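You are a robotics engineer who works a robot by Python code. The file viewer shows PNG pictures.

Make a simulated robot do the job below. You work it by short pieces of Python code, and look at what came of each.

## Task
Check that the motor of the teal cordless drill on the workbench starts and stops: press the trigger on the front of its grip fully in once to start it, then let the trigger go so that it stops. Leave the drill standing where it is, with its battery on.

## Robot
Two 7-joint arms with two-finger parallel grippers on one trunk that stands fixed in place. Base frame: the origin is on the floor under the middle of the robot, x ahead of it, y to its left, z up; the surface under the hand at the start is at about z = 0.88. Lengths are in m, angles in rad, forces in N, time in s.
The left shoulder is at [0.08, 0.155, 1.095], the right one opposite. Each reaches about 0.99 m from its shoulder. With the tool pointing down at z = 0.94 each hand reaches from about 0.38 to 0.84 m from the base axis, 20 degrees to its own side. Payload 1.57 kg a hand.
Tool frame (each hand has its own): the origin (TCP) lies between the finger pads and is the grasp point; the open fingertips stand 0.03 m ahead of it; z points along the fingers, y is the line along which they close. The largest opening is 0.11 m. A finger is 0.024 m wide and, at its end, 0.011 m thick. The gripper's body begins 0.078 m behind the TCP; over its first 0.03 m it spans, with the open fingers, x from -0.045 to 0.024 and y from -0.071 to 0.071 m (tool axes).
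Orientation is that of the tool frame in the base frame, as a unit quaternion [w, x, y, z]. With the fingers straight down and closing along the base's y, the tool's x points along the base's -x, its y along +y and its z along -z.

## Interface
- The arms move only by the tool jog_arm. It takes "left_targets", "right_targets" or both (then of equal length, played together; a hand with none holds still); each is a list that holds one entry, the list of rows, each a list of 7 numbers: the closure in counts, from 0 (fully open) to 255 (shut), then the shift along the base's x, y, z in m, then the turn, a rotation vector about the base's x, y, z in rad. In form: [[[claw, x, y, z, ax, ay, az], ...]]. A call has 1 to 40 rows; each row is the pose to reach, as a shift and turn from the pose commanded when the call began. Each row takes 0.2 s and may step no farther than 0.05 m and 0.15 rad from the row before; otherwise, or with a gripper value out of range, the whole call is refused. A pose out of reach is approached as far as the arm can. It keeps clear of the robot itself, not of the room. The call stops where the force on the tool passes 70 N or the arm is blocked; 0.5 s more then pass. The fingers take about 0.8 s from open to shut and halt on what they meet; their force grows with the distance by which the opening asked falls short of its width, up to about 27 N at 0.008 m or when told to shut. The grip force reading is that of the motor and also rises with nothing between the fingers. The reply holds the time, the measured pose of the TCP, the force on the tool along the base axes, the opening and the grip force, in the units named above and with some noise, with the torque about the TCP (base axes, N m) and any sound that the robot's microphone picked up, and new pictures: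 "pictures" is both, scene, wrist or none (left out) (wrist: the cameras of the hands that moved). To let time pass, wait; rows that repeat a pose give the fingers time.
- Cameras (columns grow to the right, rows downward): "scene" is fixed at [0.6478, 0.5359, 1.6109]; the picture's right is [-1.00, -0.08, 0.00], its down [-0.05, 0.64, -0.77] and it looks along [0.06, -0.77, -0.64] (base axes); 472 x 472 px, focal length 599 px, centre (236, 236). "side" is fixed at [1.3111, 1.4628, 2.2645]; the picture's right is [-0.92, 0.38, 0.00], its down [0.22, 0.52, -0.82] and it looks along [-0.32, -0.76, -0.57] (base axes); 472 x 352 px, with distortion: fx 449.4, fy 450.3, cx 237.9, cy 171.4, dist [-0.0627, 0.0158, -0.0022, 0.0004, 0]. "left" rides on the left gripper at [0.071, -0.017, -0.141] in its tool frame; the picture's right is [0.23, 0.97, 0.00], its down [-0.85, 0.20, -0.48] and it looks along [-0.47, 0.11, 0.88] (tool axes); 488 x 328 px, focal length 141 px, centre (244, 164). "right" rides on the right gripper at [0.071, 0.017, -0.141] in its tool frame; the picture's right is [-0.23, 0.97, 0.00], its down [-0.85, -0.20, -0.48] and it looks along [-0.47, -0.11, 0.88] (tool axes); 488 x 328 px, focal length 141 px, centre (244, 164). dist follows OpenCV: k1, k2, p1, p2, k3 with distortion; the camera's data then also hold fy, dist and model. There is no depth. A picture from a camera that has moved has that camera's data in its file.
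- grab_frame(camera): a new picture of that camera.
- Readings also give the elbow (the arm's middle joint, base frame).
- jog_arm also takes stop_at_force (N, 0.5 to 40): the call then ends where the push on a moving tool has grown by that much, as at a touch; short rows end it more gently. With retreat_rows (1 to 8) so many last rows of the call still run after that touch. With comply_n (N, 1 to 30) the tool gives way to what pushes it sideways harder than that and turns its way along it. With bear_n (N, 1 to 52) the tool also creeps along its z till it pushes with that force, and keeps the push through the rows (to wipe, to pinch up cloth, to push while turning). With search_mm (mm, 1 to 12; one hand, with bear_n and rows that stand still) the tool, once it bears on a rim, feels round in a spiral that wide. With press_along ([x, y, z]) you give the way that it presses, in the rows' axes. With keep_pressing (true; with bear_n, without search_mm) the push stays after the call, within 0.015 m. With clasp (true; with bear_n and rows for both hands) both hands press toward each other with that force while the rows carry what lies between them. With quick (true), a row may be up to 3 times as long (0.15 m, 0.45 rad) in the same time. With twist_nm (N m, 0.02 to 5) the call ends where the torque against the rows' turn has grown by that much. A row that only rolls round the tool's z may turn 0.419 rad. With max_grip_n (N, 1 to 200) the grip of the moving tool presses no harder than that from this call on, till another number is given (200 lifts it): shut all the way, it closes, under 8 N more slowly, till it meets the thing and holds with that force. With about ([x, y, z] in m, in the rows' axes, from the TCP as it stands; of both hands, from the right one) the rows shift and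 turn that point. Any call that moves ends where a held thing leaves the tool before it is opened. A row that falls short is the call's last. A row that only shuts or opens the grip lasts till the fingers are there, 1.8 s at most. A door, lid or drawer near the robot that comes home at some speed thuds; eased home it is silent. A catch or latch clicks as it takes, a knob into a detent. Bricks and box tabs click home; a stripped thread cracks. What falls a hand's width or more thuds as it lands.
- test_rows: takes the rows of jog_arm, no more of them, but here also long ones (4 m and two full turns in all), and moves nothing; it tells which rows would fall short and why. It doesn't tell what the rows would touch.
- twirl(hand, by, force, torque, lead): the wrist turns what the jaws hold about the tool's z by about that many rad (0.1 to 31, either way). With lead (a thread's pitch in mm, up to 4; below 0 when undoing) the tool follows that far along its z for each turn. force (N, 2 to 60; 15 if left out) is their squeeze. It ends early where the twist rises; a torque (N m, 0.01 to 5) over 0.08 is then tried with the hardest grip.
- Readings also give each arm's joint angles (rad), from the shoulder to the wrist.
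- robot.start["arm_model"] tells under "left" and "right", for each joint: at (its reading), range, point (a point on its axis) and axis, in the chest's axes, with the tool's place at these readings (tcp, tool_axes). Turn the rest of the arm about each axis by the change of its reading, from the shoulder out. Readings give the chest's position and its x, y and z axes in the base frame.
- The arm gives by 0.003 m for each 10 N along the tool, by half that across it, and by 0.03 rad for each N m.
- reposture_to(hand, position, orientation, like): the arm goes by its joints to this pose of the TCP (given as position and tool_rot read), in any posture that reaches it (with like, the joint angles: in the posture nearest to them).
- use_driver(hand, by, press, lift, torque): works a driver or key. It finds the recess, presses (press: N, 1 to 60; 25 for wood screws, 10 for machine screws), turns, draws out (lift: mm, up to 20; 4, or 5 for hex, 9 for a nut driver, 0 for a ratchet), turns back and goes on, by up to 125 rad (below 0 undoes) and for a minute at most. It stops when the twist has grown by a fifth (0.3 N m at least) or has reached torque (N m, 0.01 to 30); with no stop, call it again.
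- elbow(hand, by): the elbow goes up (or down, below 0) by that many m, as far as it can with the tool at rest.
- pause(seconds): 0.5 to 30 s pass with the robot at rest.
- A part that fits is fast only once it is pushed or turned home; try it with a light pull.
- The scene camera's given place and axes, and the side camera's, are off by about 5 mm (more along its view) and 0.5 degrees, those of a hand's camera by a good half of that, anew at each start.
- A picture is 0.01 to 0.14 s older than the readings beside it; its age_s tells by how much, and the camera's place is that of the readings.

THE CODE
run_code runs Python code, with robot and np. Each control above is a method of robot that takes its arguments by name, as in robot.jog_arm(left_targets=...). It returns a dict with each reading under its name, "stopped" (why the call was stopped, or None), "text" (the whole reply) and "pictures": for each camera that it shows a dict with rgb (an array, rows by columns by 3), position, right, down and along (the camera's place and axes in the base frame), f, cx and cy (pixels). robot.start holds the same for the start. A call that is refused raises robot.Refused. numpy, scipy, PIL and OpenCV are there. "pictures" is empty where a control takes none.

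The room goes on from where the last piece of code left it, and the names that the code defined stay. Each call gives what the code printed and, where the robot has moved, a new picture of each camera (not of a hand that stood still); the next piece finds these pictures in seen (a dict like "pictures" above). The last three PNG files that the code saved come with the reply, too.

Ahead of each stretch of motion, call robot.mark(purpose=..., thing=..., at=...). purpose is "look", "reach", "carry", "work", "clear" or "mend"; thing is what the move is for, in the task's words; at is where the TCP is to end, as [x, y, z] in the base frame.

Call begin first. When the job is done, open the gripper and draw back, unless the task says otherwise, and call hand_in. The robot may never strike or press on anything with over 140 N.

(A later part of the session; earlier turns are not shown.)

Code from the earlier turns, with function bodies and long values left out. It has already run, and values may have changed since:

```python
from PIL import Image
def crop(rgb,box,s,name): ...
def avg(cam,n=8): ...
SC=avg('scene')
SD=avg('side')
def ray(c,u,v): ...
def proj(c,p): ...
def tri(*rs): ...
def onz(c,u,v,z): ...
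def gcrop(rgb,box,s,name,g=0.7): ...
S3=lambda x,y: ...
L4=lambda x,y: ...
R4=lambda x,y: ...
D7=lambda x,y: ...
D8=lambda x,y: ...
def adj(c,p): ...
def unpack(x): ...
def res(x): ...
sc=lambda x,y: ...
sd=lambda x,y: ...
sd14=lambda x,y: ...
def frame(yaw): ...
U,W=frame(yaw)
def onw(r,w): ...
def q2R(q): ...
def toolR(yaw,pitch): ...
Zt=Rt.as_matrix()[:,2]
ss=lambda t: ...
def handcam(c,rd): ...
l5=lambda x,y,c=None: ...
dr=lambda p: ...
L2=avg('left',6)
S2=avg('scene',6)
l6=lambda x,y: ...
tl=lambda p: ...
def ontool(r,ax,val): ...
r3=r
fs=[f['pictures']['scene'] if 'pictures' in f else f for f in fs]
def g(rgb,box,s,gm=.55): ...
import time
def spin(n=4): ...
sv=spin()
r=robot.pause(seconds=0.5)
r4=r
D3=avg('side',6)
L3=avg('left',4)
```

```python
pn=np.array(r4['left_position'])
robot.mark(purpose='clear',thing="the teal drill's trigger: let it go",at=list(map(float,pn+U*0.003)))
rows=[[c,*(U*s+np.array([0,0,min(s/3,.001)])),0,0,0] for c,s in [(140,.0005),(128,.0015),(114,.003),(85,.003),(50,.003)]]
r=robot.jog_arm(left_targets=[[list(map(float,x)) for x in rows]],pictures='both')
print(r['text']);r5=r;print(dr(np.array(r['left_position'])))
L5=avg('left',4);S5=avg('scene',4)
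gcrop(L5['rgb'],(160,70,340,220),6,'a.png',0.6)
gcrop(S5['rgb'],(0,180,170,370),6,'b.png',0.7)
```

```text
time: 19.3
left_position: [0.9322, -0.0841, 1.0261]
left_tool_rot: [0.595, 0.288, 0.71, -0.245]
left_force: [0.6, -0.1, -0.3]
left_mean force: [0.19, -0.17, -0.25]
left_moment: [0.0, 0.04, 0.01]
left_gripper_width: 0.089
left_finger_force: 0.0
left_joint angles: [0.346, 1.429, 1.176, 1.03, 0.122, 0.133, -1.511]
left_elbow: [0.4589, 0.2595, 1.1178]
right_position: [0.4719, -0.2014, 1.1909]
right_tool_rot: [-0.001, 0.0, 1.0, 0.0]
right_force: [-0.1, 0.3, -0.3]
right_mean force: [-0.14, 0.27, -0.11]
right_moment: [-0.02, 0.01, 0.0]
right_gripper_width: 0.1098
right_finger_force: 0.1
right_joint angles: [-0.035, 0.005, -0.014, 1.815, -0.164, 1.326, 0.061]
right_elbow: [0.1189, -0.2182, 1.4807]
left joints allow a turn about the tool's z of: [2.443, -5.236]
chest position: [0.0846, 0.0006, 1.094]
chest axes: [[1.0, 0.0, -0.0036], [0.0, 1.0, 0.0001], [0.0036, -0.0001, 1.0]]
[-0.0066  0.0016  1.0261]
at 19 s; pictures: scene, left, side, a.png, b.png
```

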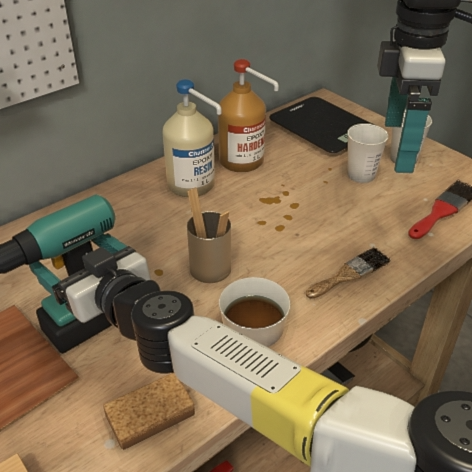

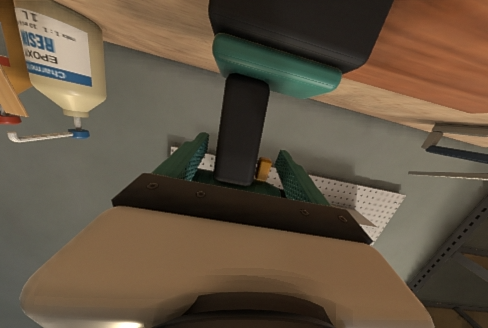

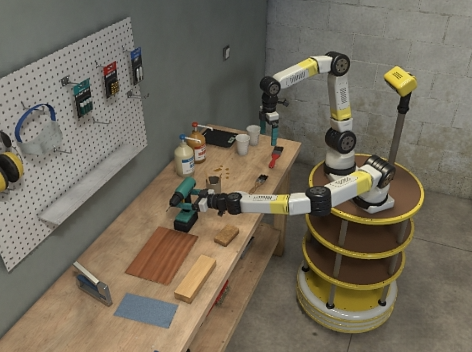

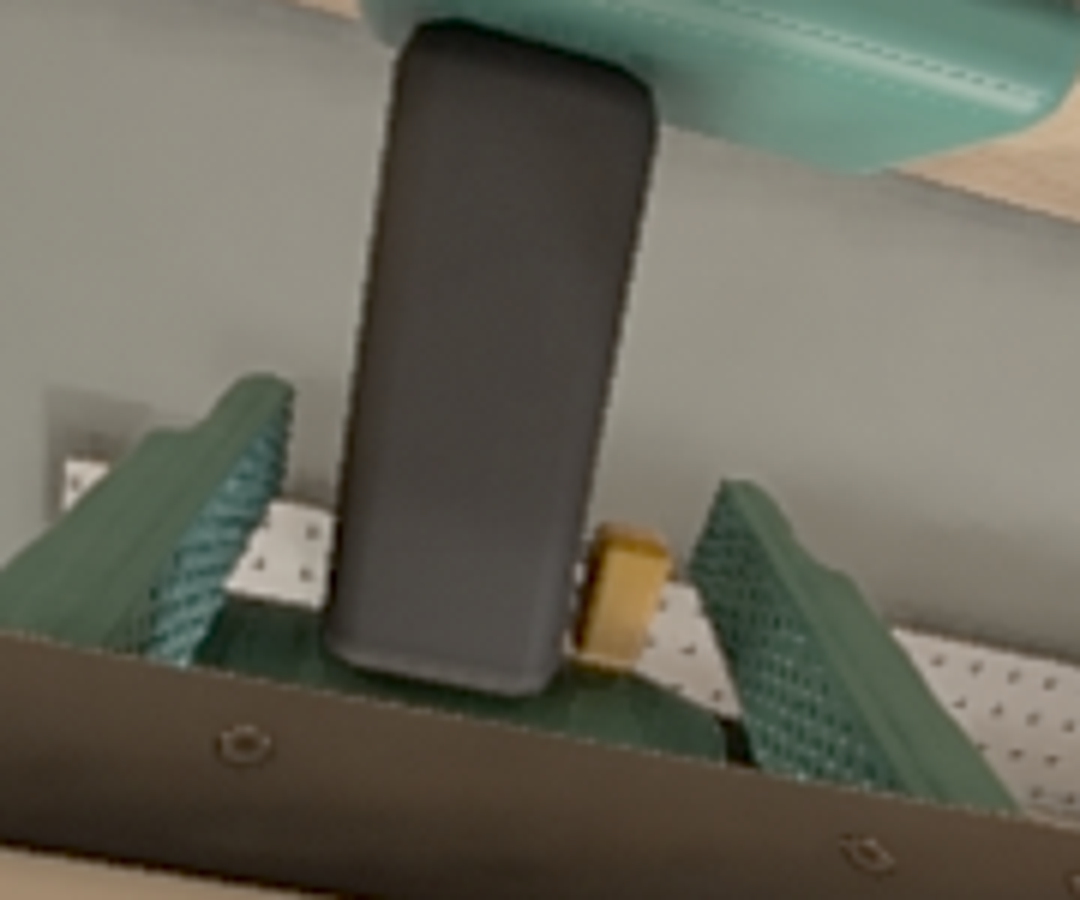

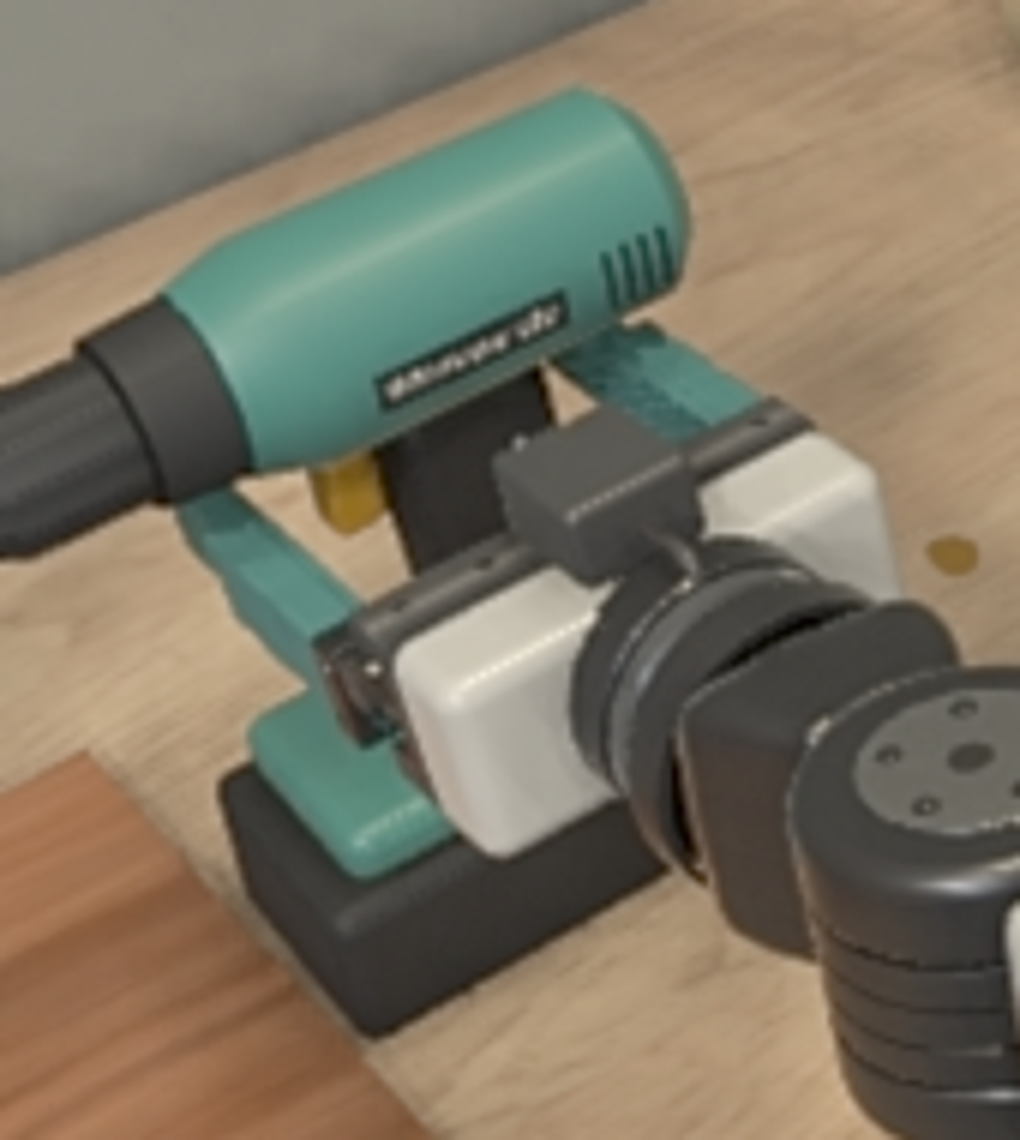

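```python
pn=np.array(r5['left_position']);n=10;rows=[]
for i in range(1,n+1):
    s=0.17*ss(i/n); up=0.04*(max(0,s-0.075)/0.095)**2
    rows.append([max(0,50-17*i),*(-Zt*s+np.array([0,0,up])),0,0,0])
robot.mark(purpose='clear',thing="the teal drill",at=list(map(float,pn+np.array(rows[-1][1:4]))))
r=robot.jog_arm(left_targets=[[list(map(float,x)) for x in rows]])
print(r['text'])
S6=avg('scene',4)
Image.fromarray(np.hstack([g(SC['rgb'],(0,180,150,370),4,.7),g(S6['rgb'],(0,180,150,370),4,.7)])).save('a.png')
```

```text
time: 21.6
left_position: [0.8112, 0.0314, 1.0937]
left_tool_rot: [0.597, 0.288, 0.708, -0.243]
left_force: [-0.4, 1.3, 0.0]
left_moment: [0.01, 0.03, 0.0]
left_gripper_width: 0.1099
left_finger_force: 0.1
left_joint angles: [0.801, 1.203, 1.302, 1.649, 0.129, -0.002, -1.461]
left_elbow: [0.3658, 0.4139, 1.1869]
right_position: [0.4719, -0.2008, 1.191]
right_tool_rot: [-0.001, 0.0, 1.0, 0.0]
right_force: [-0.4, 0.0, 0.3]
right_moment: [-0.02, 0.0, 0.0]
right_gripper_width: 0.1098
right_finger_force: 0.1
right_joint angles: [-0.035, 0.007, -0.014, 1.813, -0.164, 1.326, 0.061]
right_elbow: [0.1189, -0.2182, 1.4807]
left joints allow a turn about the tool's z of: [4.538, -6.283]
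chest position: [0.0841, 0.0011, 1.094]
chest axes: [[1.0, 0.0, -0.0031], [0.0, 1.0, -0.0004], [0.0031, 0.0004, 1.0]]
at 22 s; pictures: scene, left, side, a.png
```

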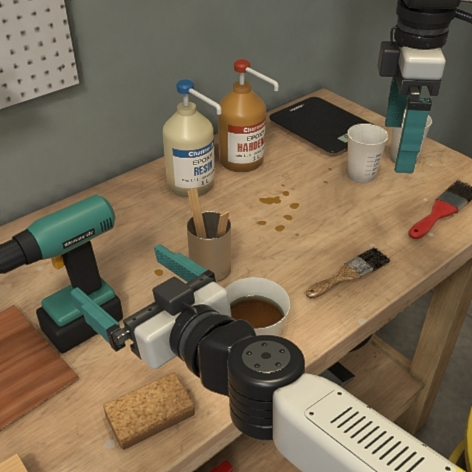

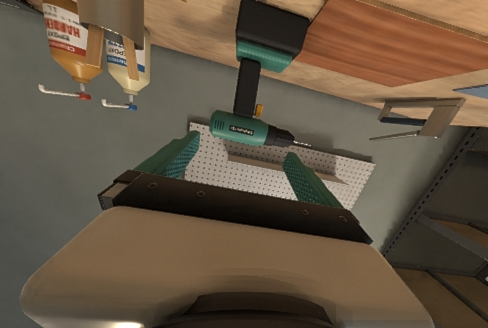

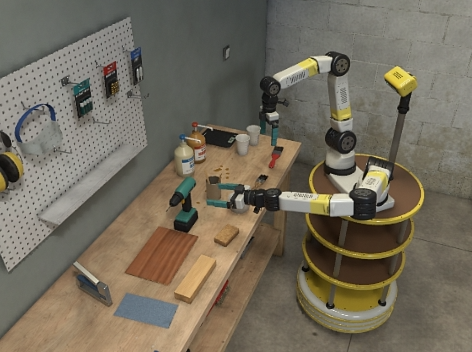

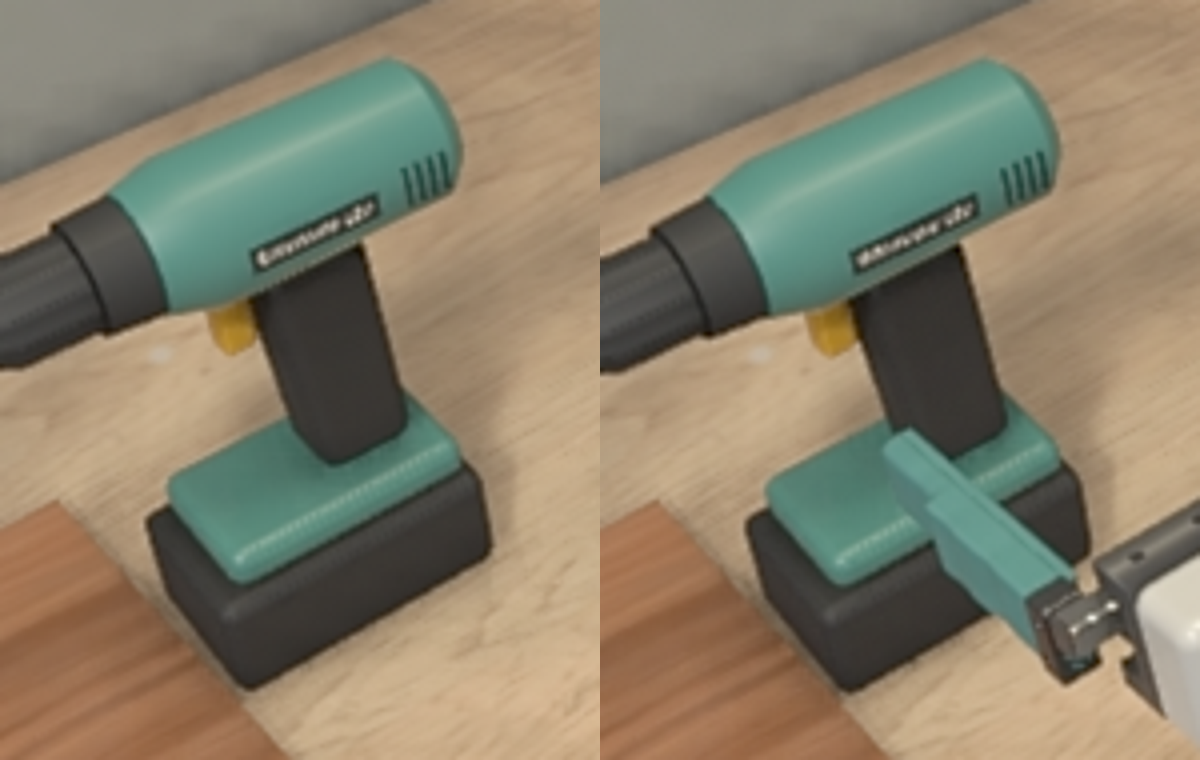

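Request:
hand_in()

```text
Handed in.
```

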